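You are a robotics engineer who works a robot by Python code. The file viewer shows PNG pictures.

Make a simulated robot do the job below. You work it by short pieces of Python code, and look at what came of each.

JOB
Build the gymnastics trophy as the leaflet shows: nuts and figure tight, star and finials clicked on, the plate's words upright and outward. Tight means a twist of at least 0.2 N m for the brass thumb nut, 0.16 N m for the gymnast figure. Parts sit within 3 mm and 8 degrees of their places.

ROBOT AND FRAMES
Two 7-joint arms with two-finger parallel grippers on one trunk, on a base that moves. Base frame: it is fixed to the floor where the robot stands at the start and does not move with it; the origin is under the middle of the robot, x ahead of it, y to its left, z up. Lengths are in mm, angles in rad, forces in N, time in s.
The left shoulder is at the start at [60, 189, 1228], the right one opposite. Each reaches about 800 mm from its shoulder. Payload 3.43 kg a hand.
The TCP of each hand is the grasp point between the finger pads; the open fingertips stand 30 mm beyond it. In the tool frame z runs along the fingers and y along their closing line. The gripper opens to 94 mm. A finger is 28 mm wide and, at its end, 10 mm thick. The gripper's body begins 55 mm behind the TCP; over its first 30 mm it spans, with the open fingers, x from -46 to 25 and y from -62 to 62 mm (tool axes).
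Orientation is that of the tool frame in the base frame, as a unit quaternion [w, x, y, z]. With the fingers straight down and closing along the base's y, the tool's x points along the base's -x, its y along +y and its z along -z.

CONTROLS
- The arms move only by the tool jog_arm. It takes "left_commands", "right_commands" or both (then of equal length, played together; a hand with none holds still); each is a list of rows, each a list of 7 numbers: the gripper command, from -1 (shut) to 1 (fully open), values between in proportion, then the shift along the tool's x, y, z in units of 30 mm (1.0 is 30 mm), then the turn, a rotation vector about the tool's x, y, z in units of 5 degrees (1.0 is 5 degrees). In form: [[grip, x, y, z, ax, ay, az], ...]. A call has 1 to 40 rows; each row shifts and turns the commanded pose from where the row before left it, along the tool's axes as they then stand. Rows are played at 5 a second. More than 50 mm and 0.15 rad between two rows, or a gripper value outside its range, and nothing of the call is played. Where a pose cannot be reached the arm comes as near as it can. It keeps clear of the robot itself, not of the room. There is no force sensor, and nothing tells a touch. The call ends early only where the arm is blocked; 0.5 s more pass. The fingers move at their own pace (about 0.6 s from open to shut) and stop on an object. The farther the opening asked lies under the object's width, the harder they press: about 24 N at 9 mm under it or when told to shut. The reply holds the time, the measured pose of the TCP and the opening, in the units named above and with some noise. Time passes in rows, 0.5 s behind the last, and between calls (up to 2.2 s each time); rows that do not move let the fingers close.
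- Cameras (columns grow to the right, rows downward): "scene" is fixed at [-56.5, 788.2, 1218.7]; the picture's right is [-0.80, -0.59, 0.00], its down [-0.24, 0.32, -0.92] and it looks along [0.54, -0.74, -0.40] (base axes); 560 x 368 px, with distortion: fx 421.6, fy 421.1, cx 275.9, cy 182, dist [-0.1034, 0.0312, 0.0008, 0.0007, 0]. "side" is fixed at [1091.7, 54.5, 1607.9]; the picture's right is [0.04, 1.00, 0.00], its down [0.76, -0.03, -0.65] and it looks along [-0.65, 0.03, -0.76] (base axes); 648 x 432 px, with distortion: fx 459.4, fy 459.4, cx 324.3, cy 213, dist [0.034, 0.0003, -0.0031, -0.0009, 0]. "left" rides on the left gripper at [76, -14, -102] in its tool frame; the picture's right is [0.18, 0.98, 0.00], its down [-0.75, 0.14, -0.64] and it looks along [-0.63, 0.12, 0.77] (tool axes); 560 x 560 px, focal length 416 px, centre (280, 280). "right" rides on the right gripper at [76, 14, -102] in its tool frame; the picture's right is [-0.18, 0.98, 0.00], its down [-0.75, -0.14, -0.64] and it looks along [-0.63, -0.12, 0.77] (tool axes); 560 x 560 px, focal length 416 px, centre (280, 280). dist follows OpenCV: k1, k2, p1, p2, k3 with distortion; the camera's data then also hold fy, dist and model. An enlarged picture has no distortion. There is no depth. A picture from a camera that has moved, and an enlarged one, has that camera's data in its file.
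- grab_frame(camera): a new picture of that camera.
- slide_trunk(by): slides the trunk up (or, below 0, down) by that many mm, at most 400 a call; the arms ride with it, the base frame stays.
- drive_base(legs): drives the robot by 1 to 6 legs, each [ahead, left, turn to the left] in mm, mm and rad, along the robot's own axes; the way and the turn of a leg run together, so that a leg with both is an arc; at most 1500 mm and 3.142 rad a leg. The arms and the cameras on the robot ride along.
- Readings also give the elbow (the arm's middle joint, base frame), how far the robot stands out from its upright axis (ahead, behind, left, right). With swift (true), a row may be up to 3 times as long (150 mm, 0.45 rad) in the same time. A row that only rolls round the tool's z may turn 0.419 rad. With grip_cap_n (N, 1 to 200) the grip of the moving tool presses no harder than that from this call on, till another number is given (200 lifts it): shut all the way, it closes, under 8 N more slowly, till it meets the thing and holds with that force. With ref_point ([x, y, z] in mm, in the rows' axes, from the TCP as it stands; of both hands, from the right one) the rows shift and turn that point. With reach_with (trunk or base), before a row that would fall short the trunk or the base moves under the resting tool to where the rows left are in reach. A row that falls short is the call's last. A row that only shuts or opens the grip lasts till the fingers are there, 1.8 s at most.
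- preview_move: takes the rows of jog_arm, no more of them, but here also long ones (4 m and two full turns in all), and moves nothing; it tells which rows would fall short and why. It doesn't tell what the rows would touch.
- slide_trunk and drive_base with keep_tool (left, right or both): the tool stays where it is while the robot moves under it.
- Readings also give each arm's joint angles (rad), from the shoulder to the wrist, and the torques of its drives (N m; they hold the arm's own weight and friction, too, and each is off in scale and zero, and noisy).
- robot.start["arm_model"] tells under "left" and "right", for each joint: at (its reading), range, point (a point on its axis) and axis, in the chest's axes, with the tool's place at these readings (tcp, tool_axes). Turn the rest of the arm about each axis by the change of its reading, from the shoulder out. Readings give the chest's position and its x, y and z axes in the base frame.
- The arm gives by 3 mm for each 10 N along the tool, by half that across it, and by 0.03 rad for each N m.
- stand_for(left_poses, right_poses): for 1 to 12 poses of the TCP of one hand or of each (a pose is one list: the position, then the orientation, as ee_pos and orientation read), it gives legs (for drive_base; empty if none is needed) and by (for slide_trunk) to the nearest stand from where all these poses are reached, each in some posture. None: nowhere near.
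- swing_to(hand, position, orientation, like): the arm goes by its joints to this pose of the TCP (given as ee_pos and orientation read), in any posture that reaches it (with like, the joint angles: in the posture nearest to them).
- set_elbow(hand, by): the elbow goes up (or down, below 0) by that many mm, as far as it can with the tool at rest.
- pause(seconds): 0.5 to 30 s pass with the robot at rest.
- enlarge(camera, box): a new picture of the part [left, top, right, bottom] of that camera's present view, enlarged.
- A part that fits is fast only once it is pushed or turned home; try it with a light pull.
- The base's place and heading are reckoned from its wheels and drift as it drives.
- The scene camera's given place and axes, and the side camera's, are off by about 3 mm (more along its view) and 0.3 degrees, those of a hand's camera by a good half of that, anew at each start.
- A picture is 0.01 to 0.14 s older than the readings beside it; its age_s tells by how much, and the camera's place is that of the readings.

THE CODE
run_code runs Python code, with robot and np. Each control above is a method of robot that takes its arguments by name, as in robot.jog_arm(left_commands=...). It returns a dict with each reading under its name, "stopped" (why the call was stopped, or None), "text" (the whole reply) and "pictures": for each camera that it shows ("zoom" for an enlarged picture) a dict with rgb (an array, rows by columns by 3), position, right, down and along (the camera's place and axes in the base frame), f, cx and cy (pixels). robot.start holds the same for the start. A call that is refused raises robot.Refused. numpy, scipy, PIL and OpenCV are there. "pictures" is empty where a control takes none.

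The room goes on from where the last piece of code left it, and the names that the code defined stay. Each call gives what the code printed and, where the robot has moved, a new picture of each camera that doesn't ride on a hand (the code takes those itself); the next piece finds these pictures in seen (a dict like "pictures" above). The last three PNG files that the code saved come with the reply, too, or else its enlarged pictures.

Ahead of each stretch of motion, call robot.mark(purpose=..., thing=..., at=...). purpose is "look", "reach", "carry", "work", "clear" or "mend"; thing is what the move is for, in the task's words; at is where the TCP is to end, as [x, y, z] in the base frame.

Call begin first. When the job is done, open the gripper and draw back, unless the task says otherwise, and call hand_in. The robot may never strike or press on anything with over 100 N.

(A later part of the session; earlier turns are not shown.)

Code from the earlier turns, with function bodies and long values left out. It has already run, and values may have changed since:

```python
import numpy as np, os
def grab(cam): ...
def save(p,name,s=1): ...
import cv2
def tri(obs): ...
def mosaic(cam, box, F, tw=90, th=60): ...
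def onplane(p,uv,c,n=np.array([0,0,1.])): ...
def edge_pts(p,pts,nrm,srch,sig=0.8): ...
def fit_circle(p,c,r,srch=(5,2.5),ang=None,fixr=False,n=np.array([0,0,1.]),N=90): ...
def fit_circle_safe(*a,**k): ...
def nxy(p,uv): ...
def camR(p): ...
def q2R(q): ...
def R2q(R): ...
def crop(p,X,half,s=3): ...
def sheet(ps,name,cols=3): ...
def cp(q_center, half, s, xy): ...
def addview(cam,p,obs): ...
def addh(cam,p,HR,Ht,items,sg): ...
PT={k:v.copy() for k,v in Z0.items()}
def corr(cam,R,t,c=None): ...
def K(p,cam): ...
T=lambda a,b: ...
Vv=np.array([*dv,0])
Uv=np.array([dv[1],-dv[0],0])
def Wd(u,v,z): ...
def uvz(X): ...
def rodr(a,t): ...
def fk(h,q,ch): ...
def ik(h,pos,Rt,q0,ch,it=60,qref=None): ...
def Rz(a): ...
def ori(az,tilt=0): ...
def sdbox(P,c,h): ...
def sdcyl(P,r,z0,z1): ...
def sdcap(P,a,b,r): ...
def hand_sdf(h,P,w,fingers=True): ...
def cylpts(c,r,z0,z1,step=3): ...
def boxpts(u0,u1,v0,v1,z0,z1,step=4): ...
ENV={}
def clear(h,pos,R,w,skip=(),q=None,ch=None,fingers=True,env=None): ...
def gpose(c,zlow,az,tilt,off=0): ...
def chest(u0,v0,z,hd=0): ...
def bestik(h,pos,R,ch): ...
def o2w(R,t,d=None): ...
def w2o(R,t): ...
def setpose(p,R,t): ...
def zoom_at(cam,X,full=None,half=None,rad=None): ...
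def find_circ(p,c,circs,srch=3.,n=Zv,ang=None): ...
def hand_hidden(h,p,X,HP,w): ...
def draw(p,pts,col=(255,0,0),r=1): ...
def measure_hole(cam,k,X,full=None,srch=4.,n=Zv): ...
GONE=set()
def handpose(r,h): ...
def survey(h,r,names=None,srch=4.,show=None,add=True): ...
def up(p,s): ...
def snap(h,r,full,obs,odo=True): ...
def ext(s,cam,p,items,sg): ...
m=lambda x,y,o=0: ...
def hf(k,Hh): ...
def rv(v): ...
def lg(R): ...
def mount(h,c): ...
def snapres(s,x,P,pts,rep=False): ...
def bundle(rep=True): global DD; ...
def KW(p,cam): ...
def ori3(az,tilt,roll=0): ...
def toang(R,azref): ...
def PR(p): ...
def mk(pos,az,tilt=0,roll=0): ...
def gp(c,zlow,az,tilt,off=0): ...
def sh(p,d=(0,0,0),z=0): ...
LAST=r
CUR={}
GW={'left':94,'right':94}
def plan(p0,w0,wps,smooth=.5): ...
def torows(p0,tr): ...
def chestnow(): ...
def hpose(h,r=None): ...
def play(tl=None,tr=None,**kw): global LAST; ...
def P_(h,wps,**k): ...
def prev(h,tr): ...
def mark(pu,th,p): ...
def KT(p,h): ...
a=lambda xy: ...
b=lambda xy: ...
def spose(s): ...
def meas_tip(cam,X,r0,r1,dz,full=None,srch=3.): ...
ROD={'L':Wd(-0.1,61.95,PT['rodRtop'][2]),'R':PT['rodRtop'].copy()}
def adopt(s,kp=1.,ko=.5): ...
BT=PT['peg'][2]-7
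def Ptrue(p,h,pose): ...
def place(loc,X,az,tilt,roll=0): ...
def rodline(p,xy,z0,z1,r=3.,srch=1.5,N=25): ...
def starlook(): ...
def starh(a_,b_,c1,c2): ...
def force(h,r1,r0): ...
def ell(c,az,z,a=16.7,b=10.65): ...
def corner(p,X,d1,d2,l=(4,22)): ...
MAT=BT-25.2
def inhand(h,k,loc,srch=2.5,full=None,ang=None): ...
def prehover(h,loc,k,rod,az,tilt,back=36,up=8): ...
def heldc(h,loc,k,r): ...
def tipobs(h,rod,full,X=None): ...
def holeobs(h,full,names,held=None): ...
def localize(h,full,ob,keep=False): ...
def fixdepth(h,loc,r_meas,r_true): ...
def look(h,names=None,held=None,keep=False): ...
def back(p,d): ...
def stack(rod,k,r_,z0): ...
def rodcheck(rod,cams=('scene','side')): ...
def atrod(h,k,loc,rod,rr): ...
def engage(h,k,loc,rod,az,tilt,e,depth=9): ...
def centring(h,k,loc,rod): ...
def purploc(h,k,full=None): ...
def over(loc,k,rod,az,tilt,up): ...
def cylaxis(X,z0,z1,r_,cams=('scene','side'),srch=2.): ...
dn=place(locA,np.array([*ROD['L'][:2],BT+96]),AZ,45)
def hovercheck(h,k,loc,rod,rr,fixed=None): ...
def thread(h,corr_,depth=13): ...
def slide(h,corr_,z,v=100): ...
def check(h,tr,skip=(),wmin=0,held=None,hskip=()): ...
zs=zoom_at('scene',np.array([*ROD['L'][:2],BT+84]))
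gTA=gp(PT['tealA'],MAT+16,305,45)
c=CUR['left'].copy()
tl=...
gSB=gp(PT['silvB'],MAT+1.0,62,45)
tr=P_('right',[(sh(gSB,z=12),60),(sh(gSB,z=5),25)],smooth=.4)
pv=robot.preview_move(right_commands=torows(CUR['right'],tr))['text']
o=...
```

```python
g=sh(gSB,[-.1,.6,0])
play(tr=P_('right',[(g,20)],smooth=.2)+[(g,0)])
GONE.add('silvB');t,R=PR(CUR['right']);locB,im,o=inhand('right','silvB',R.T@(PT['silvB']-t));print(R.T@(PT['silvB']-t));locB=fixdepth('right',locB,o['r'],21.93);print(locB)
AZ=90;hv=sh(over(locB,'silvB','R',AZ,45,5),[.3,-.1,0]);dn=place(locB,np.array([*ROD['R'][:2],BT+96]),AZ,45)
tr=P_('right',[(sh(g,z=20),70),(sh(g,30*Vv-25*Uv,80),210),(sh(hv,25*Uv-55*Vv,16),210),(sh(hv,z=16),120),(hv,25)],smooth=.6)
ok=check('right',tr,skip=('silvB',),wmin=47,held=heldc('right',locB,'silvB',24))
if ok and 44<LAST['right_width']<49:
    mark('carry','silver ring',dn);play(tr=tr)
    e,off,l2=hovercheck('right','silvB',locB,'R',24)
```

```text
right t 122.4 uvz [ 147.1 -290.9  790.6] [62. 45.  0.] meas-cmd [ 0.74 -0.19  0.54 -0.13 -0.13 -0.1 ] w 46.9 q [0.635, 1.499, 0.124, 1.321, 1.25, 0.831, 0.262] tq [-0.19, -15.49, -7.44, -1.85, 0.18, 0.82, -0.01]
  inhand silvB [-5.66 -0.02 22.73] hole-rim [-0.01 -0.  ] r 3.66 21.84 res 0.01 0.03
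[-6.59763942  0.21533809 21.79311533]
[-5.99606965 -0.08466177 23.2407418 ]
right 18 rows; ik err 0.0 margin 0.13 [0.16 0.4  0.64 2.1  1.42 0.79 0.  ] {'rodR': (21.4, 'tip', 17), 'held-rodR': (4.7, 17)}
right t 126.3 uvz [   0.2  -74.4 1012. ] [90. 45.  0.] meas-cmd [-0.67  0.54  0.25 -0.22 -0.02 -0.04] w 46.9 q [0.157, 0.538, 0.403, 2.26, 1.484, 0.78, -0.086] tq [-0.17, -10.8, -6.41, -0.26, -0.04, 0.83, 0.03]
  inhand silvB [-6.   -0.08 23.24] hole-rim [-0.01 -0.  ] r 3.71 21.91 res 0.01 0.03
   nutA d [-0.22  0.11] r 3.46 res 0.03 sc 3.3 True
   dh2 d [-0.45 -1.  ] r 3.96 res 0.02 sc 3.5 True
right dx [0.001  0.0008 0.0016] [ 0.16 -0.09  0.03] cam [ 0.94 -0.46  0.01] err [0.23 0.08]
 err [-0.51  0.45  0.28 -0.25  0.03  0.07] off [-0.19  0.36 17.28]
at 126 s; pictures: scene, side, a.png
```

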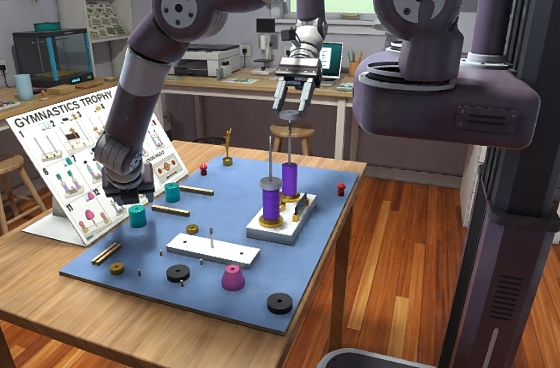

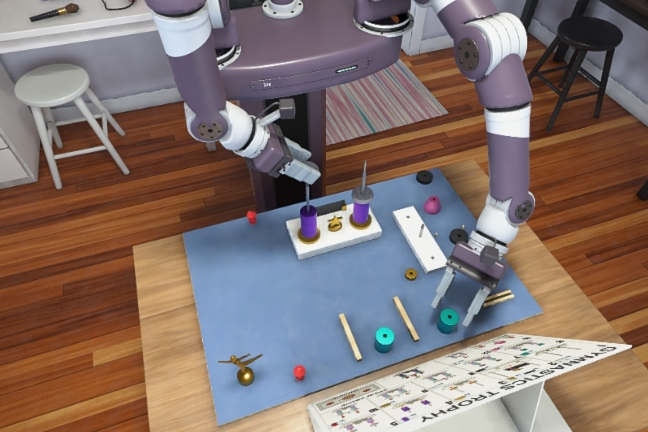

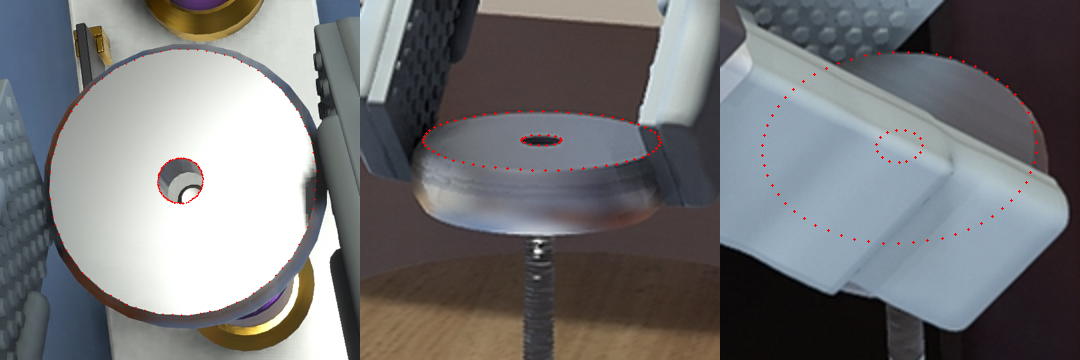

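```python
thread('right',[.1,0,0])
e2,off=centring('right','silvB',locB,'R')
if np.linalg.norm(off[:2])<1.3 and abs(off[2]-4)<1.5:
    slide('right',-.6*off*[1,1,0],dn[2]-.5);stack('R','silvB',23.5,BT+84)
    zs=zoom_at('scene',np.array([*ROD['R'][:2],BT+84]))
    gTB=gp(PT['tealB'],MAT+16,45,45)
    c=CUR['right'].copy()
    tr=[(c,60)]+plan(c,60,[(back(c,20),70),(sh(c,-58*Vv+20*Uv,15),150),(mk(Wd(110,-125,910),72,45),210),(mk(Wd(235,-50,890),52,45),210,54),(sh(gTB,z=58),190),(sh(gTB,z=34),90)],smooth=.5)
    ok=check('right',tr)
    eL=look('left');purploc('left','tealA')
    sheet([zs],'a.png')
```

```text
right t 127.6 uvz [  0.3 -74.5 999. ] [90. 45.  0.] meas-cmd [-1.48 -0.36 -0.85 -0.19  0.07  0.03] w 46.9 q [0.157, 0.572, 0.435, 2.229, 1.517, 0.777, -0.134] tq [-0.12, -11.26, -5.92, -0.19, 0.05, 0.85, -0.04]
  inhand silvB [-6.   -0.09 23.24] hole-rim [-0.02  0.  ] r 3.70 21.91 res 0.01 0.03
  tip d [ 1.08 -0.16] r 2.01 res 0.01
   nutA d [0.89 0.13] r 3.42 res 0.04 sc 3.5 True
right dx [ 0.0012 -0.0005 -0.0007] [0.44 0.21 0.71] cam [ 0.42 -0.65 -0.81] err [0.01 0.04]
 err [-1.03 -0.15 -0.15 -0.12  0.04  0.05] off [-0.63 -0.24  3.86]
right t 129.6 uvz [  0.7 -74.4 899.8] [90. 45.  0.] meas-cmd [-1.14  0.8   0.88 -0.22 -0.02 -0.04] w 46.9 q [0.157, 0.897, 0.539, 1.965, 1.686, 0.782, -0.372] tq [-0.23, -12.32, -6.06, 0.45, 0.12, 0.6, -0.04]
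right 16 rows; ik err 0.0 margin 0.18 [-0.15  1.06  1.03  0.51  1.86  0.45  0.77] {'silvB': (5.6, 'tip', 2), 'tealB': (13.3, 'tip', 15)}
   tealA d [0.62 0.04] r 3.83 res 0.06 sc 2.8 False
   tealB d [1.46 0.52] r 3.82 res 0.04 sc 3.1 True
left dx [-0.0008 -0.0001 -0.0006] [-1.25 -0.65 -0.3 ] cam [ 2.07 -0.55  0.31] err [0.04]
 err left [-0.79  0.21  0.84 -0.35  0.12  0.16]
   tealA rim d [0.52 0.2 ] r 17.790 res 0.02
at 130 s; pictures: scene, side, a.png
```

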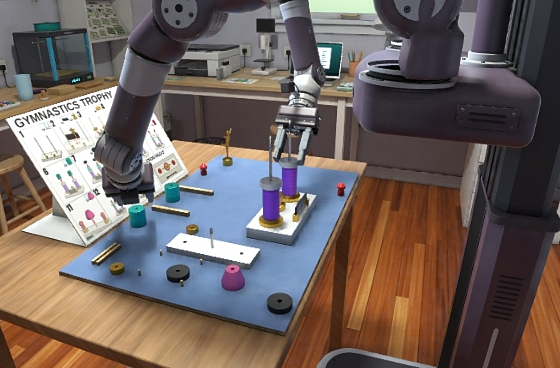

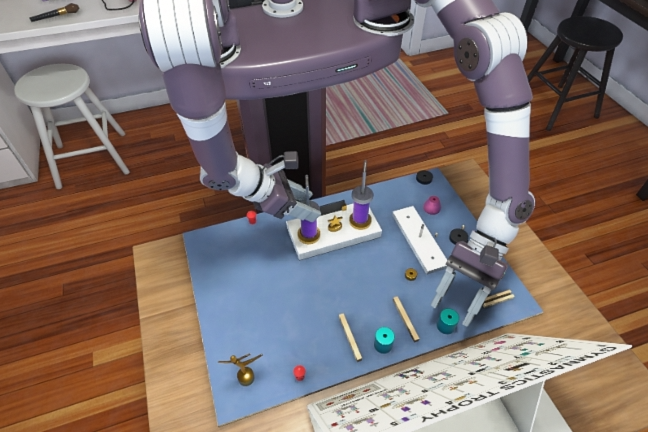

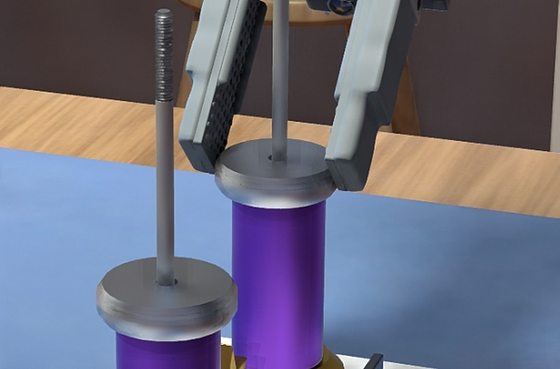

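```python
def handpts(h,pose,w):
    g_=np.stack(np.meshgrid(np.arange(-48,108,5),np.arange(-65,66,5),np.arange(-255,35,5),indexing='ij'),-1).reshape(-1,3).astype(float)
    d=np.min(list(hand_sdf(h,g_,w).values()),0);d=np.minimum(d,np.linalg.norm(g_-[0,0,-205],axis=1)-56);t,R=PR(pose);return t+g_[(d<1)&(d>-5)]@R.T
def other(h): 
    o_='left' if h=='right' else 'right';ENV.pop('hand',None);ENV['hand']=handpts(o_,CUR[o_],GW[o_])
other('right')
if check('right',tr): mark('clear','silver ring',sh(gTB,z=34));play(tr=tr)
other('left')
g=sh(gTA,[.4,0,0],-.3);mark('reach','teal column',g)
play(tl=P_('left',[(sh(g,z=15),60),(g,40)],smooth=.4)+[(g,0)])
GONE.add('tealA');t,R=PR(CUR['left']);locA,im,o=inhand('left','tealA',R.T@(PT['tealA']-t));print(R.T@(PT['tealA']-t))
AZ=270;hv=sh(over(locA,'tealA','L',AZ,45,5),[.3,.5,0]);dn=place(locA,np.array([*ROD['L'][:2],BT+136]),AZ,45)
tl=P_('left',[(sh(g,z=20),70),(sh(g,5*Vv-25*Uv,85),210),(sh(hv,70*Uv+25*Vv,16),220),(sh(hv,z=16),120),(hv,25)],smooth=.6)
ok=check('left',tl,skip=('tealA',),wmin=35,held=heldc('left',locA,'tealA',18))
def colcheck(rod,X0=(0,0,0),up=5):
    d,ims=cylaxis(ROD[rod]+X0,ROD[rod][2]+up+2,ROD[rod][2]+up+10,17.97,srch=1.7);d2,_=cylaxis(ROD[rod],ROD[rod][2]-42,ROD[rod][2]-32,3);print('fixed',(d+np.array(X0)[:2]).round(2),d2.round(2));return d+np.array(X0)[:2]-d2
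if ok and 33<LAST['left_width']<37:
    mark('carry','teal column',dn);play(tl=tl)
    e,off,l2=hovercheck('left','tealA',locA,'L',22);print(colcheck('L',off*[1,1,0]))
```

```text
right 16 rows; ik err 0.0 margin 0.18 [-0.15  1.06  1.03  0.51  1.86  0.45  0.77] {'silvB': (5.6, 'tip', 2), 'tealB': (13.3, 'tip', 15)}
right t 133.3 uvz [277.7 -12.2 839.6] [45. 45.  0.] meas-cmd [-1.09  0.23 -0.06  0.1  -0.08 -0.2 ] w 53.9 q [-0.155, 1.314, 0.269, 1.257, 2.262, 0.562, 0.323] tq [-0.65, -17.28, -9.01, -3.33, 0.25, 0.94, -0.04]
left t 136.4 uvz [284.5 139.6 805.3] [305.  45.   0.] meas-cmd [-1.16 -1.64 -0.16 -0.22 -0.02 -0.15] w 34.3 q [0.129, 1.429, 0.401, 0.848, 1.531, 0.682, 0.681] tq [-0.03, -14.77, -7.62, -2.92, 0.32, 0.67, 0.06]
  inhand tealA [ 3.11  0.14 12.81] hole-rim [-0.22  0.25] r 3.81 17.60 res 0.04 0.04
[ 2.92793792  0.24775096 12.62794619]
left 19 rows; ik err 0.0 margin 0.13 [0.09 0.34 0.64 2.11 1.44 0.79 0.06] {'held-rodL': (4.7, 18), 'rodL': (24.9, 'tip', 18)}
left t 140.3 uvz [   0.5   73.6 1026.1] [270.  45.   0.] meas-cmd [-1.14 -0.12  1.56 -0.23 -0.23 -0.01] w 34.3 q [0.082, 0.178, 0.86, 1.981, 1.361, 0.799, 0.168] tq [0.06, -6.98, -6.47, -1.44, 0.21, 0.78, 0.0]
  inhand tealA [ 2.82  0.11 12.52] hole-rim [0.08 0.01] r 3.85 17.90 res 0.05 0.02
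left dx [ 0.0002  0.0014 -0.0003] [ 0.43 -0.01 -0.93] cam [0.24 0.14 0.23] err []
 err [-0.72 -0.13  0.63 -0.21 -0.15 -0.01] off [-0.55  0.78 45.6 ]
    scene off -0.09 sd 0.01 wid 35.88 n 12
    side off -0.28 sd 0.25 wid 36.36 n 5
    scene off 0.09 sd 0.01 wid 5.79 n 11
    side off 0.02 sd 0.02 wid 6.11 n 12
fixed [-0.75  0.88] [ 0.14 -0.05]
[-0.89368635  0.92889554]
at 140 s; pictures: scene, side, a.png
```

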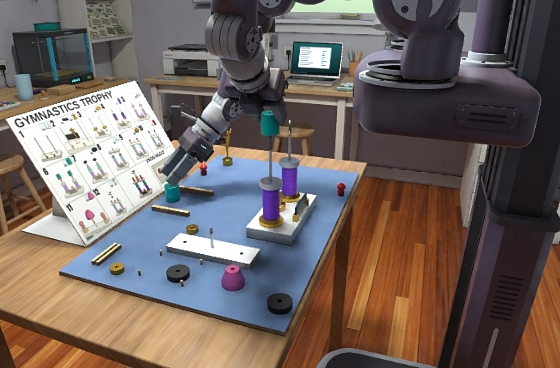

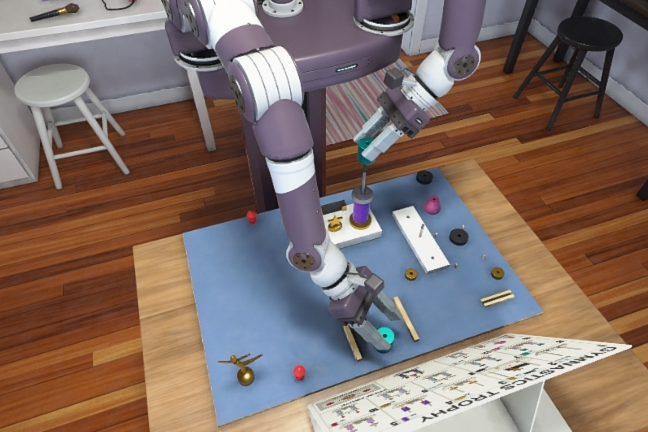

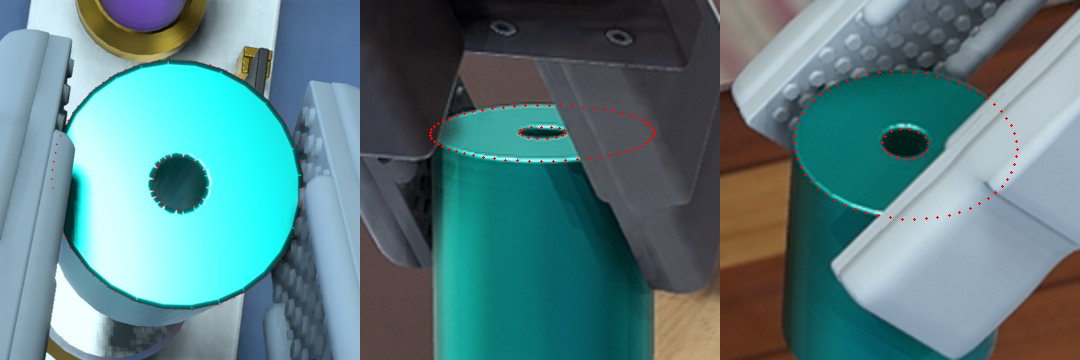

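```python
thread('left',[.6,-.7,0],14)
d=colcheck('L',up=-8);print(d,hpose('left')[2]-CUR['left'][2])
l3,im,o=inhand('left','tealA',locA);sheet([cv2.resize(im['rgb'],(280,280)),crop(K(zoom_at('scene',ROD['L']),'scene'),ROD['L'],70,2)],'a.png')
```

```text
left t 141.8 uvz [   0.8   72.8 1012.1] [270.  45.   0.] meas-cmd [-1.46 -1.02 -0.24 -0.36 -0.21 -0.13] w 34.3 q [0.075, 0.213, 0.899, 1.943, 1.403, 0.792, 0.119] tq [0.5, -7.19, -6.4, -1.07, 0.05, 0.91, 0.09]
    scene off -0.59 sd 0.02 wid 35.80 n 12
    side off 0.47 sd 0.34 wid 37.06 n 1
    scene off 0.08 sd 0.01 wid 5.79 n 11
    side off 0.03 sd 0.02 wid 6.11 n 12
fixed [-0.01 -0.96] [ 0.15 -0.05]
[-0.16046832 -0.90728954] -0.2394948223513893
  inhand tealA [ 2.83  0.1  12.53] hole-rim [-0.   -0.02] r 3.85 17.90 res 0.05 0.02
at 142 s; pictures: scene, side, a.png
```

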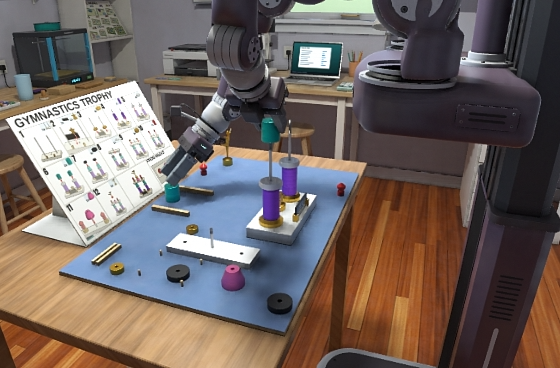

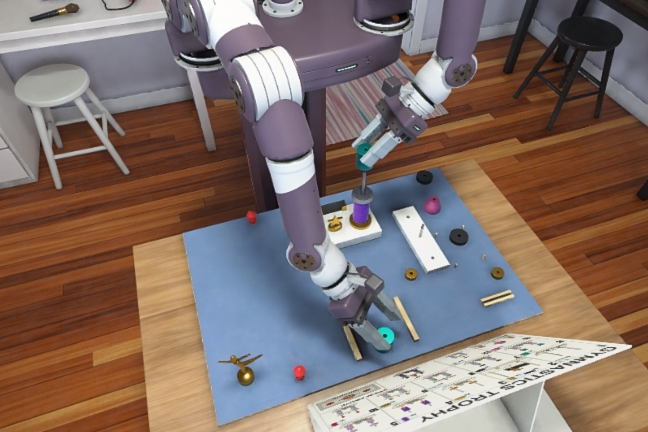

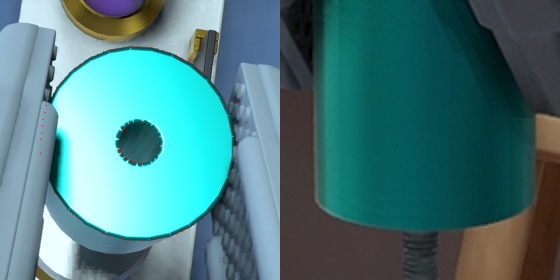

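```python
slide('left',[.1,.3,0],dn[2]-.5);stack('L','tealA',18,BT+96)
zs=zoom_at('scene',np.array([*ROD['L'][:2],BT+100]))
CUR['left'][3]-=.22
gK=gp(PT['blkA'],MAT+1.5,270,0)
c=CUR['left'].copy()
tl=[(c,48)]+plan(c,48,[(back(c,20),70),(sh(c,65*Vv+10*Uv,15),150),(mk(Wd(70,235,900),270,15),200,60),(sh(gK,z=60),190),(sh(gK,z=28),70)],smooth=.5)
if check('left',tl): mark('clear','teal column',sh(gK,z=28));play(tl=tl)
other('right');eR=look('right');purploc('right','tealB')
sheet([zs,grab('right')],'a.png')
```

```text
left t 143.8 uvz [  1.  73. 926.] [270.  45.   0.] meas-cmd [-0.54  0.37  0.9  -0.23 -0.23 -0.01] w 34.3 q [0.077, 0.466, 1.058, 1.674, 1.543, 0.778, -0.084] tq [0.15, -8.89, -6.12, -0.17, 0.05, 0.82, 0.05]
left 15 rows; ik err 0.0 margin 0.18 [ 0.19  1.21  0.13  1.75 -0.    0.06  1.38] {'tealA': (3.9, 'tip', 3), 'pins': (20.1, 'tip', 14)}
left t 147.6 uvz [104.4 265.8 817.9] [270.   0.   0.] meas-cmd [-1.51 -0.4  -1.05 -0.12 -0.09 -0.07] w 60.1 q [0.187, 1.171, 0.183, 1.731, 0.009, 0.052, 1.365] tq [0.83, -12.84, -6.65, -0.9, 0.05, -0.01, 0.04]
   tealB d [0.85 0.08] r 3.83 res 0.03 sc 3.1 False
right dx [ 0.0014  0.0009 -0.0001] [ 0.35  0.12 -0.21] cam [-0.   -0.68  0.38] err []
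 err right [-0.34  0.54 -0.17 -0.18 -0.04 -0.29]
   tealB rim d [0.96 0.56] r 17.632 res 0.07
at 148 s; pictures: scene, side, a.png
```

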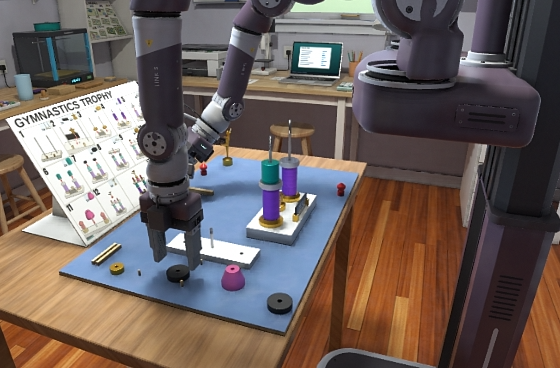

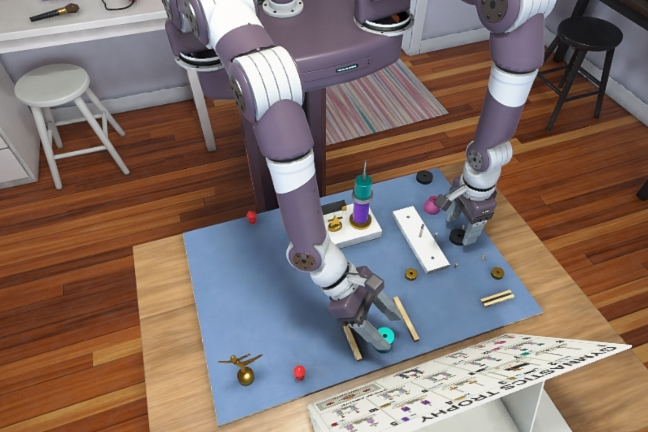

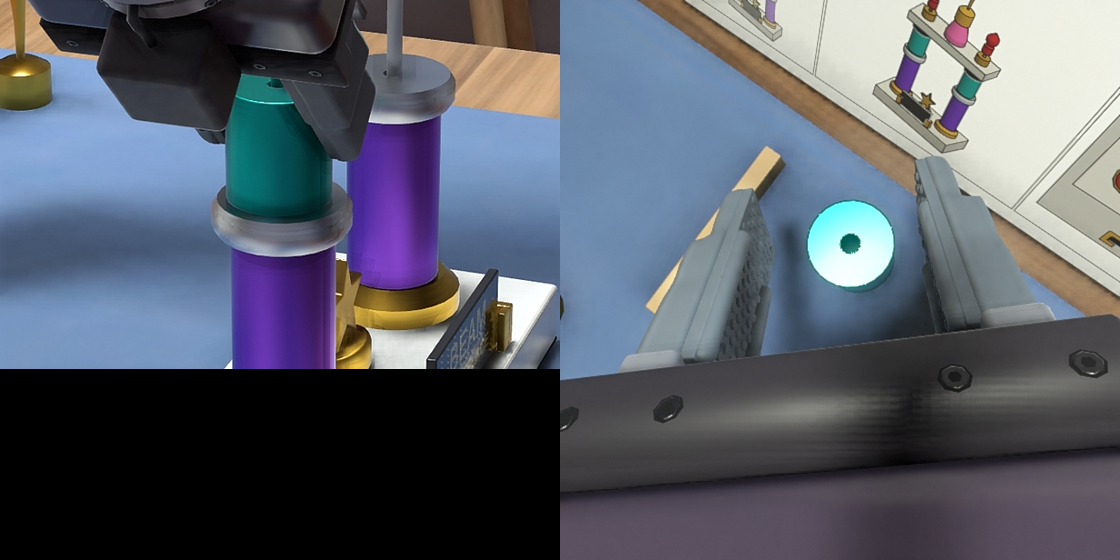

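```python
CUR['right'][:4]+=[-.5,0,0,-.1]
g=gTB.copy();mark('reach','teal column',g)
play(tr=P_('right',[(sh(g,z=15),60),(g,40)],smooth=.4)+[(g,0)])
GONE.add('tealB');t,R=PR(CUR['right']);locB,im,o=inhand('right','tealB',R.T@(PT['tealB']-t));print(R.T@(PT['tealB']-t));locB[1]=-.1
AZ=90;hv=over(locB,'tealB','R',AZ,45,5);dn=place(locB,np.array([*ROD['R'][:2],BT+136]),AZ,45)
tr=P_('right',[(sh(g,z=20),70),(sh(g,-15*Vv-25*Uv,85),210),(sh(hv,70*Uv-15*Vv,16),220),(sh(hv,z=16),120),(hv,25)],smooth=.6)
ok=check('right',tr,skip=('tealB',),wmin=35,held=heldc('right',locB,'tealB',18))
if ok and 33<LAST['right_width']<37:
    mark('carry','teal column',dn);play(tr=tr)
    e,off,l2=hovercheck('right','tealB',locB,'R',22);print(colcheck('R',off*[1,1,0]))
```

```text
right t 150.6 uvz [277.7 -12.2 805.6] [45. 45.  0.] meas-cmd [ 0.41  0.52  0.84 -0.1  -0.29 -0.27] w 34.4 q [-0.152, 1.436, 0.246, 1.145, 2.241, 0.553, 0.344] tq [-0.04, -16.85, -8.97, -3.03, 0.15, 0.75, 0.01]
  inhand tealB [ 3.06 -0.06 13.19] hole-rim [-0.04 -0.07] r 3.98 17.59 res 0.03 0.05
[ 2.93628689 -0.         13.06371311]
right 19 rows; ik err 0.0 margin 0.12 [0.15 0.35 0.62 2.13 1.39 0.79 0.05] {'held-rodR': (4.7, 18)}
right t 154.6 uvz [  -0.   -73.6 1026.4] [90. 45.  0.] meas-cmd [ 1.22 -0.45 -0.34 -0.03 -0.01  0.23] w 34.4 q [0.157, 0.431, 0.494, 2.21, 1.41, 0.787, 0.012] tq [-0.36, -9.96, -6.21, -0.96, 0.16, 0.84, -0.06]
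  inhand tealB [ 2.8  -0.07 12.93] hole-rim [-0.01 -0.02] r 3.79 17.85 res 0.03 0.02
   nutA d [0.96 1.2 ] r 3.44 res 0.04 sc 3.5 True
   dh2 d [0.69 0.32] r 3.96 res 0.02 sc 3.4 True
right dx [-0.0002  0.0005  0.001 ] [-0.92 -0.04  0.48] cam [ 0.2  -0.21 -0.19] err [0.21 0.07]
 err [ 0.29 -0.48  0.14 -0.08  0.02  0.26] off [ 0.41 -0.83 45.14]
    scene off -0.03 sd 0.02 wid 35.90 n 12
    side off -0.06 sd 0.31 wid 36.51 n 2
    scene off 0.20 sd 0.01 wid 5.90 n 11
    side off 0.05 sd 0.02 wid 6.02 n 12
fixed [ 0.55 -1.09] [ 0.28 -0.05]
[ 0.26961009 -1.04544892]
at 155 s; pictures: scene, side, a.png
```

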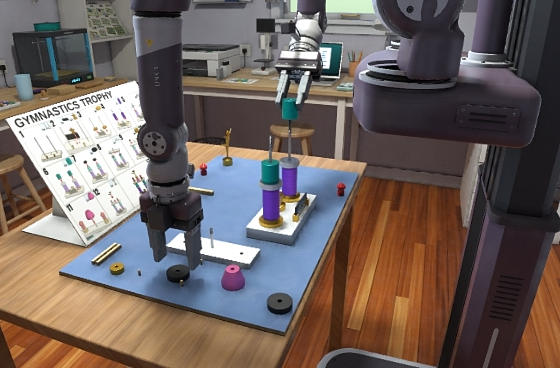

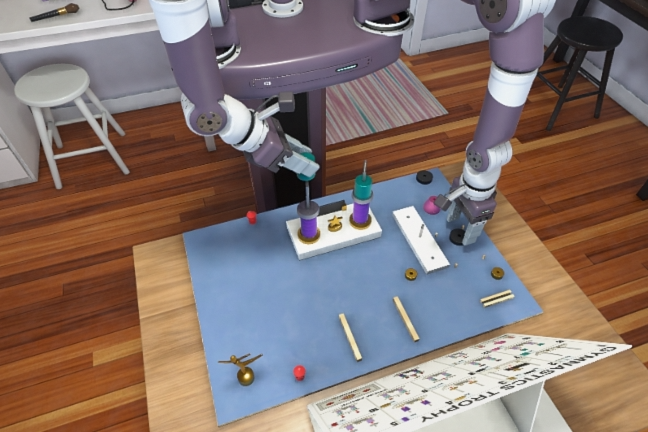

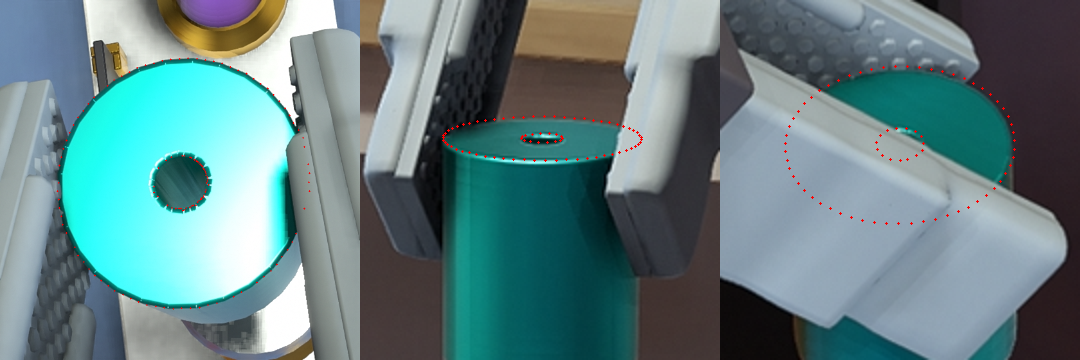

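```python
thread('right',[-.15,.6,0],14)
d=colcheck('R',up=-8);l3,im,o=inhand('right','tealB',locB);ez=hpose('right')[2]-CUR['right'][2];print(d,ez,l3-l2)
if abs(ez)<2.5 and np.linalg.norm(l3-l2)<.6:
    slide('right',[0,0,0],dn[2]-.4);stack('R','tealB',18,BT+96)
    zs=zoom_at('scene',np.array([*ROD['R'][:2],BT+100]))
    c=CUR['right'].copy()
    for az in(90,180):
        gFB=gp(PT['finB'],MAT+15,az,0)
        tr=[(c,48)]+plan(c,48,[(back(c,20),70),(sh(c,-65*Vv+15*Uv,15),150),(mk(Wd(200,-165,930),az,10),200,42),(sh(gFB,z=75),190),(sh(gFB,z=40),70)],smooth=.5)
        check('right',tr);print(robot.preview_move(right_commands=torows(c,tr+plan(tr[-1][0],42,[(gFB,100)])))['text'])
    sheet([zs],'a.png')
```

```text
right t 156.0 uvz [   0.   -72.9 1012.4] [90. 45.  0.] meas-cmd [ 0.78  0.36  1.36 -0.03 -0.01  0.23] w 34.4 q [0.154, 0.466, 0.529, 2.178, 1.45, 0.782, -0.042] tq [-0.14, -10.38, -6.63, -0.44, 0.08, 0.94, -0.04]
    scene off -0.63 sd 0.11 wid 35.90 n 10
    side off 0.18 sd 0.33 wid 37.00 n 1
    scene off 0.20 sd 0.01 wid 5.89 n 11
    side off 0.05 sd 0.02 wid 6.02 n 12
fixed [-0.64 -0.19] [ 0.27 -0.05]
  inhand tealB [ 2.81 -0.09 12.93] hole-rim [-0.13 -0.04] r 3.89 17.85 res 0.05 0.02
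[-0.91126818 -0.14221865] 1.3582750515901125 [ 0.00270251 -0.01567932  0.00270251]
right t 158.3 uvz [  0.  -72.9 926.4] [90. 45.  0.] meas-cmd [-0.23 -0.64 -0.61  0.06 -0.19  0.05] w 34.4 q [0.152, 0.703, 0.689, 1.934, 1.618, 0.773, -0.267] tq [0.01, -10.7, -5.75, 0.24, -0.19, 0.86, -0.04]
right 17 rows; ik err 0.0 margin 0.15 [-0.01  1.57 -0.07  0.83 -0.    0.81  1.58] {'tealB': (4.5, 'tip', 3), 'finB': (22.8, 'tip', 16)}
every row is in reach
right 25 rows; ik err 0.0 margin 0.13 [-0.01  1.57 -0.07  0.83 -0.    0.81  0.01] {'tealB': (4.5, 'tip', 3), 'fig': (22.4, 'fing', 22)}
every row is in reach
at 158 s; pictures: scene, side, a.png
```

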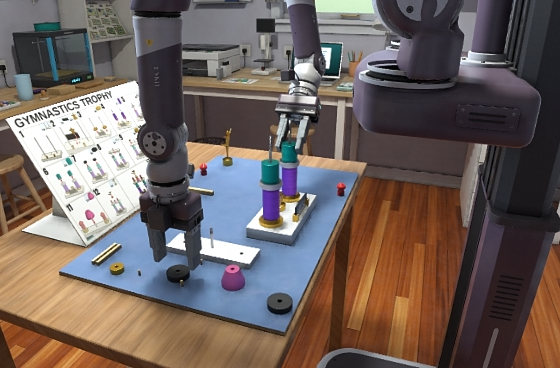

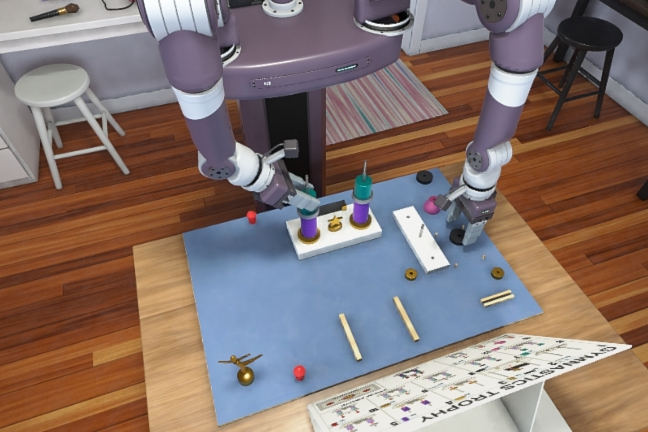

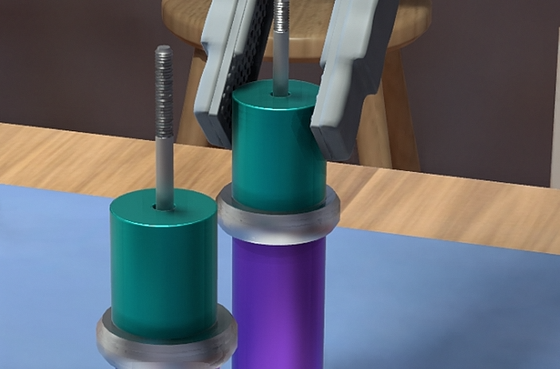

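```python
gFB=gp(PT['finB'],MAT+15,90,0)
tr=[(c,48)]+plan(c,48,[(back(c,20),70),(sh(c,-65*Vv+15*Uv,15),150),(mk(Wd(200,-165,930),90,10),200,42),(sh(gFB,z=75),190),(sh(gFB,z=40),70)],smooth=.5)
mark('clear','teal column',sh(gFB,z=40));play(tr=tr)
other('left');eL=look('left');o,im=purploc('left','blkA');print(o['r'])
sheet([grab('left'),im],'a.png')
```

```text
right t 162.3 uvz [ 291.2 -175.3  843.4] [90.  0.  0.] meas-cmd [ 0.97 -0.28 -0.85 -0.28 -0.07  0.09] w 42.6 q [-0.005, 1.573, -0.101, 0.86, 0.0, 0.81, 1.585] tq [-0.49, -18.9, -10.13, -4.22, 0.07, -0.07, 0.01]
   blkA d [0.73 1.29] r 3.76 res 0.06 sc 2.6 True
left dx [-0.0003  0.0013  0.0014] [ 0.78 -0.67  0.43] cam [ 0.96 -0.64 -1.66] err [0.06]
 err left [-0.53 -1.17 -0.51 -0.19  0.    0.08]
   blkA rim d [0.37 1.39] r 20.884 res 0.03
20.88418903654357
at 162 s; pictures: scene, side, a.png
```

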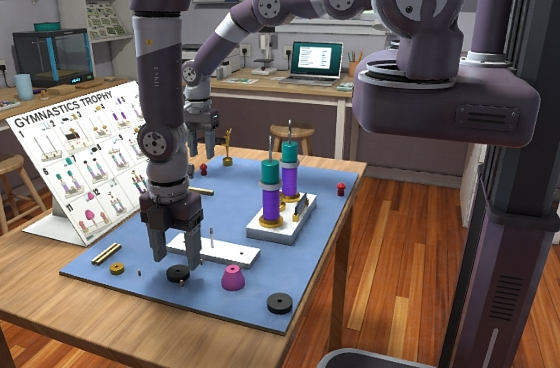

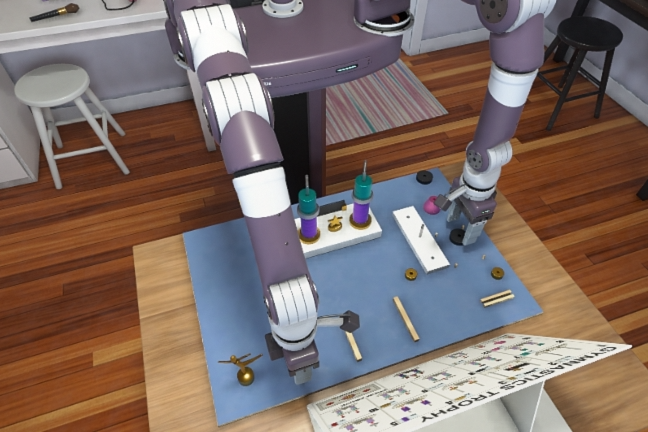

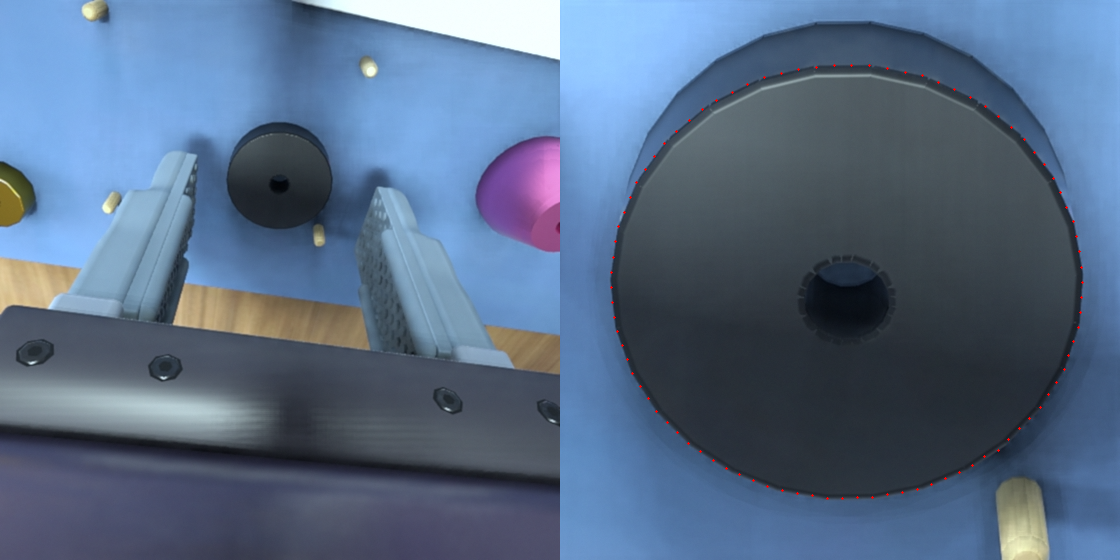

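```python
CUR['left'][:4]+=[-.4,-.6,0,-.08]
g=sh(gK,[0,.3,0]);mark('reach','black disc',g)
play(tl=P_('left',[(sh(g,z=10),60),(g,30)],smooth=.4)+[(g,0)])
GONE.add('blkA');t,R=PR(CUR['left']);locA,im,o=inhand('left','blkA',R.T@(PT['blkA']-t));print(R.T@(PT['blkA']-t));locA=fixdepth('left',locA,o['r'],20.9);print(locA)
AZ=270;hv=over(locA,'blkA','R',AZ,0,5);dn=place(locA,np.array([*ROD['R'][:2],BT+147]),AZ,0)
tl=P_('left',[(sh(g,z=22),70),(sh(g,-15*Vv-5*Uv,100),220),(mk(Wd(65,110,1030),270),230),(sh(hv,20*Uv+40*Vv,22),220),(sh(hv,z=16),120),(hv,25)],smooth=.6)
ok=check('left',tl,skip=('blkA',),wmin=41,held=heldc('left',locA,'blkA',21))
if ok and 39<LAST['left_width']<43:
    mark('carry','black disc',dn);play(tl=tl)
    e,off,l2=hovercheck('left','blkA',locA,'R',22)
    full=grab('left');save(full,'l.png')
```

```text
left t 164.6 uvz [104.5 266.1 789.9] [270.   0.   0.] meas-cmd [ 0.91  2.19  0.95  0.14 -0.05 -0.32] w 40.5 q [0.192, 1.255, 0.187, 1.651, 0.009, 0.049, 1.368] tq [0.54, -13.09, -6.71, -0.88, 0.02, 0.05, 0.05]
  inhand blkA [ 1.18 -0.08 20.42] hole-rim [-0.16  0.25] r 3.70 20.75 res 0.01 0.03
[ 0.2873026   0.08635517 20.41994587]
[ 0.66503436  0.01579589 21.27667685]
left 20 rows; ik err 0.0 margin 0.52 [-0.81  0.56  0.24  1.94  0.    0.4   2.37] {'pins': (7.2, 'tip', 0), 'held-pins': (9.9, 1), 'rodR': (18.9, 'tip', 19), 'held-rodR': (4.7, 19)}
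left t 169.3 uvz [  -0.1  -61.4 1011.6] [270.   0.   0.] meas-cmd [ 0.07 -0.93  0.04  0.14  0.02  0.16] w 40.5 q [-0.808, 0.606, 0.133, 2.016, -0.007, 0.384, 2.382] tq [0.66, -10.79, -7.17, -2.46, -0.07, -0.02, 0.08]
  inhand blkA [ 0.53  0.08 21.28] hole-rim [ 0.05 -0.01] r 3.75 20.87 res 0.04 0.03
   nutA d [-0.18  0.24] r 3.35 res 0.02 sc 3.5 True
   dh1 d [0.02 0.03] r 3.90 res 0.03 sc 3.5 True
   dh2 d [0.39 1.25] r 3.80 res 0.04 sc 1.6 False
left dx [-0.0004  0.0002  0.0003] [-0.08  0.51 -0.08] cam [ 0.27 -0.94 -0.02] err [0.18 0.05]
 err [-0.   -0.42 -0.04  0.12  0.03  0.14] off [-0.05 -0.31 15.96]
at 169 s; pictures: scene, side, a.png, l.png
```

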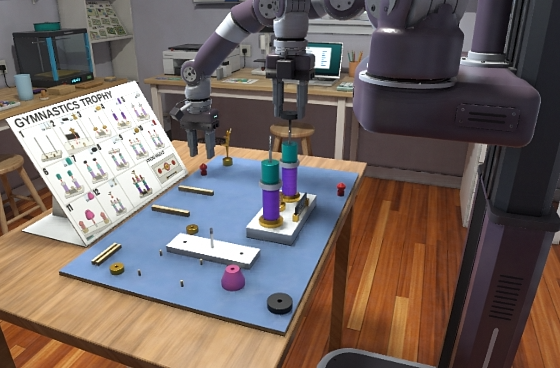

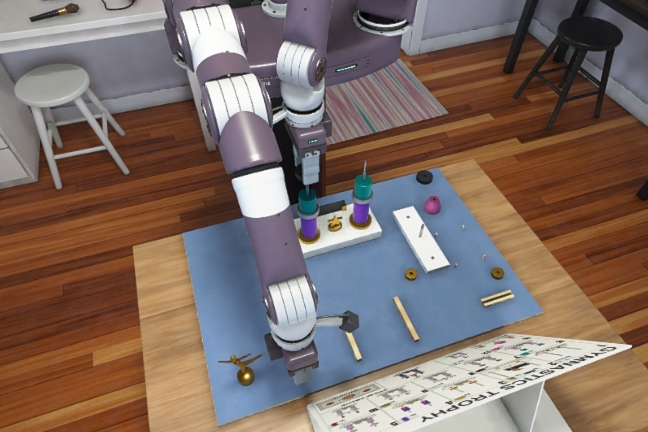

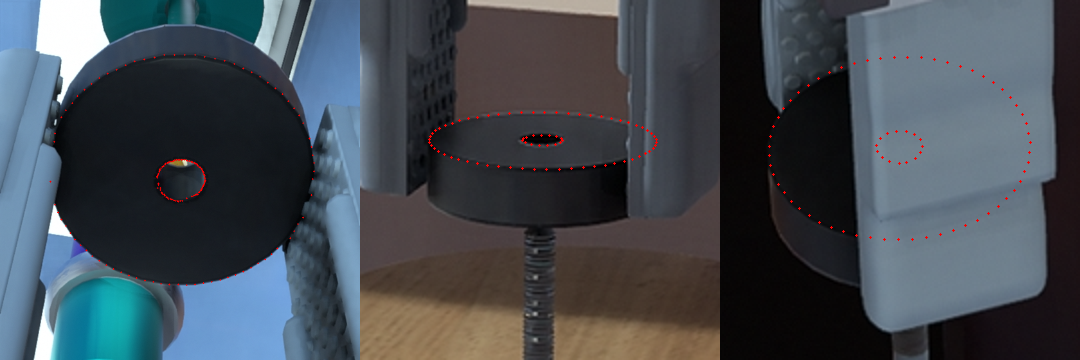

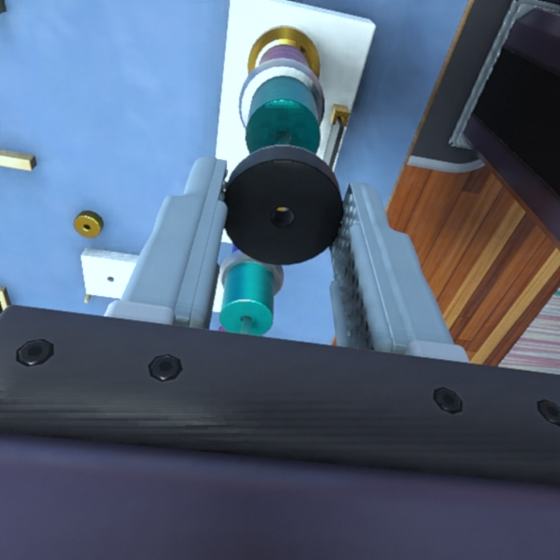

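```python
thread('left',[0,.1,0],15)
l3,im,o=inhand('left','blkA',locA);ez=hpose('left')[2]-CUR['left'][2];print(ez,l3-l2)
ims=[cv2.resize(im['rgb'],(369,369))]
if abs(ez)<2.5 and np.linalg.norm(l3-l2)<.7:
    slide('left',[0,0,0],dn[2]-.3,80);stack('R','blkA',21,BT+136)
    ims.append(zoom_at('scene',np.array([*ROD['R'][:2],BT+150])))
    gK=gp(PT['blkB'],MAT+1.2,270,0);c=CUR['left'].copy()
    tl=[(c,56)]+plan(c,56,[(sh(c,z=25),90),(sh(c,z=72),200),(mk(Wd(-55,100,1040),270),230),(mk(Wd(-92,265,930),270),230),(sh(gK,z=60),200),(sh(gK,z=20),70)],smooth=.55)
    ok=check('left',tl);print(robot.preview_move(left_commands=torows(c,tl+plan(tl[-1][0],56,[(gK,100)])))['text'])
sheet(ims,'a.png')
```

```text
left t 170.7 uvz [ -0.1 -61.3 996.6] [270.   0.   0.] meas-cmd [ 0.48  0.06 -0.46  0.14 -0.14  0.18] w 40.5 q [-0.806, 0.639, 0.15, 2.004, -0.009, 0.346, 2.384] tq [0.36, -11.38, -7.19, -2.19, 0.05, -0.03, 0.04]
  inhand blkA [ 0.53  0.07 21.28] hole-rim [0.02 0.03] r 3.76 20.88 res 0.04 0.03
-0.45723004401679646 [-0.00150496 -0.00867029  0.        ]
left t 172.6 uvz [ -0.1 -61.3 951.6] [270.   0.   0.] meas-cmd [ 0.09  1.97  0.28  0.14 -0.14  0.18] w 40.5 q [-0.806, 0.745, 0.199, 1.951, -0.012, 0.243, 2.386] tq [0.53, -11.59, -7.23, -1.92, 0.03, 0.07, 0.01]
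left 20 rows; ik err 0.0 margin 0.24 [ 0.51  0.75  1.06  1.75  0.   -0.42  1.06] {'blkA': (7.0, 'tip', 0), 'rodR': (23.6, 'tip', 4), 'blkB': (12.3, 'tip', 19)}
every row is in reach
at 173 s; pictures: scene, side, a.png
```

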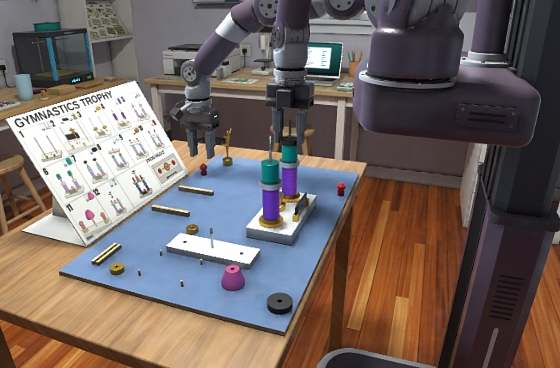

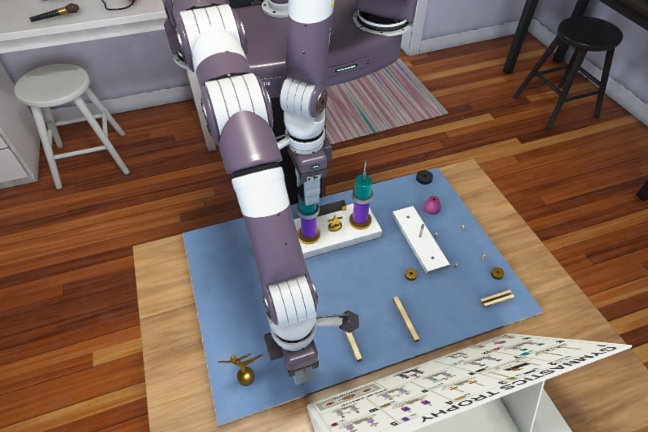

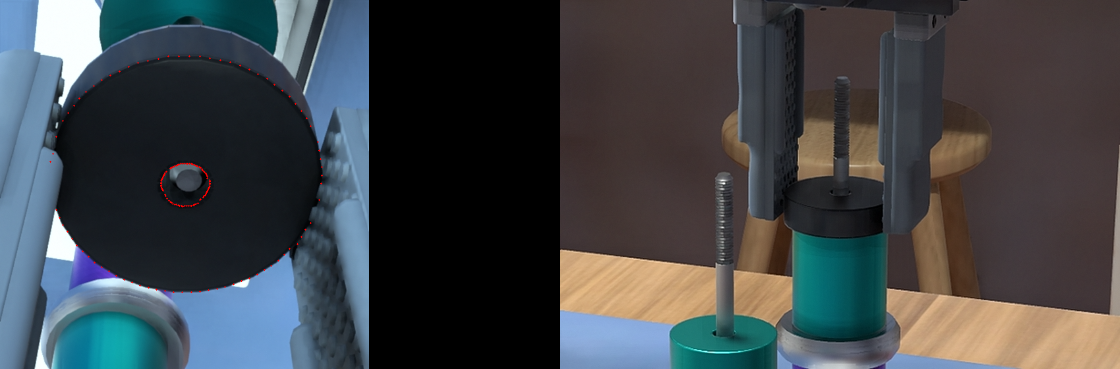

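```python
mark('reach','black disc',gK);play(tl=tl)
eL=look('left');o,im=purploc('left','blkB');d=(o['c']-PT['blkB'])*[1,1,0]
if np.linalg.norm(d)<4:
    g=sh(gK,.5*d)
    play(tl=P_('left',[(sh(g,z=8),50),(g,30)],smooth=.3)+[(g,0)])
    GONE.add('blkB');t,R=PR(CUR['left']);locA,im,o=inhand('left','blkB',R.T@(PT['blkB']-t));print(R.T@(PT['blkB']-t),o['r']);locA=fixdepth('left',locA,o['r'],20.87);print(locA)
    AZ=270;hv=over(locA,'blkB','L',AZ,0,5);dn=place(locA,np.array([*ROD['L'][:2],BT+147]),AZ,0)
    tl=P_('left',[(sh(g,z=22),70),(sh(g,-15*Vv+5*Uv,110),220),(sh(hv,-30*Uv+70*Vv,22),230),(sh(hv,z=16),120),(hv,25)],smooth=.6)
    ok=check('left',tl,skip=('blkB',),wmin=41,held=heldc('left',locA,'blkB',21))
    if ok and 39<LAST['left_width']<43:
        mark('carry','black disc',dn);play(tl=tl)
        e,off,l2=hovercheck('left','blkB',locA,'L',22)
```

```text
left t 177.6 uvz [-96.  280.8 809.6] [270.   0.   0.] meas-cmd [ 0.93  0.39 -0.35  0.14 -0.07  0.09] w 55.8 q [0.499, 0.667, 1.169, 1.684, 0.0, -0.382, 1.072] tq [0.4, -7.76, -3.8, 1.31, 0.03, -0.02, 0.07]
   blkB d [-0.08  0.6 ] r 3.74 res 0.05 sc 2.6 True
left dx [0.0004 0.0006 0.0012] [-0.85 -0.76 -0.03] cam [ 1.11 -1.55 -0.77] err [0.05]
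 err left [ 0.07 -0.36 -0.37  0.07 -0.04  0.11]
   blkB rim d [-0.16  0.47] r 20.883 res 0.03
left t 179.7 uvz [-96.  281.1 789.6] [270.   0.   0.] meas-cmd [ 0.11  0.86  0.95  0.14 -0.07  0.09] w 40.8 q [0.506, 0.747, 1.173, 1.609, -0.002, -0.389, 1.065] tq [0.57, -7.9, -3.9, 1.48, 0.0, 0.06, 0.04]
  inhand blkB [ 0.84 -0.04 20.07] hole-rim [-0.15  0.26] r 3.72 20.82 res 0.02 0.04
[ 0.24615784 -0.00964735 20.07355137] 20.81952008466504
[ 0.66338941 -0.00487633 20.36842843]
left 18 rows; ik err 0.0 margin 0.30 [-0.49  0.28  0.52  2.09  0.    0.26  2.06] {'rodL': (18.6, 'tip', 17), 'held-rodL': (4.7, 17)}
left t 183.5 uvz [  -0.1   62.6 1010.6] [270.   0.   0.] meas-cmd [ 0.87 -0.16  1.05  0.14 -0.07  0.09] w 40.8 q [-0.497, 0.168, 0.672, 1.998, -0.002, 0.302, 2.066] tq [0.08, -7.37, -7.22, -2.27, -0.05, -0.01, 0.07]
  inhand blkB [ 0.6   0.03 20.37] hole-rim [0.03 0.03] r 3.73 20.88 res 0.05 0.04
   nutA d [-0.09  0.18] r 3.42 res 0.05 sc 3.4 True
   nutB d [ 0.32 -0.55] r 3.26 res 0.03 sc 3.4 True
   pink d [0.66 0.09] r 3.69 res 0.01 sc 3.4 True
   dh1 d [ 0.03 -0.15] r 3.92 res 0.03 sc 3.5 True
left dx [-0.0012  0.0018 -0.0002] [-0.9  -0.44 -0.23] cam [ 0.56 -1.21 -0.39] err [0.21 0.1  0.05 0.06]
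 err [-0.04 -0.59  0.82  0.15  0.04  0.03] off [-0.07 -0.55 16.83]
at 184 s; pictures: scene, side, a.png
```

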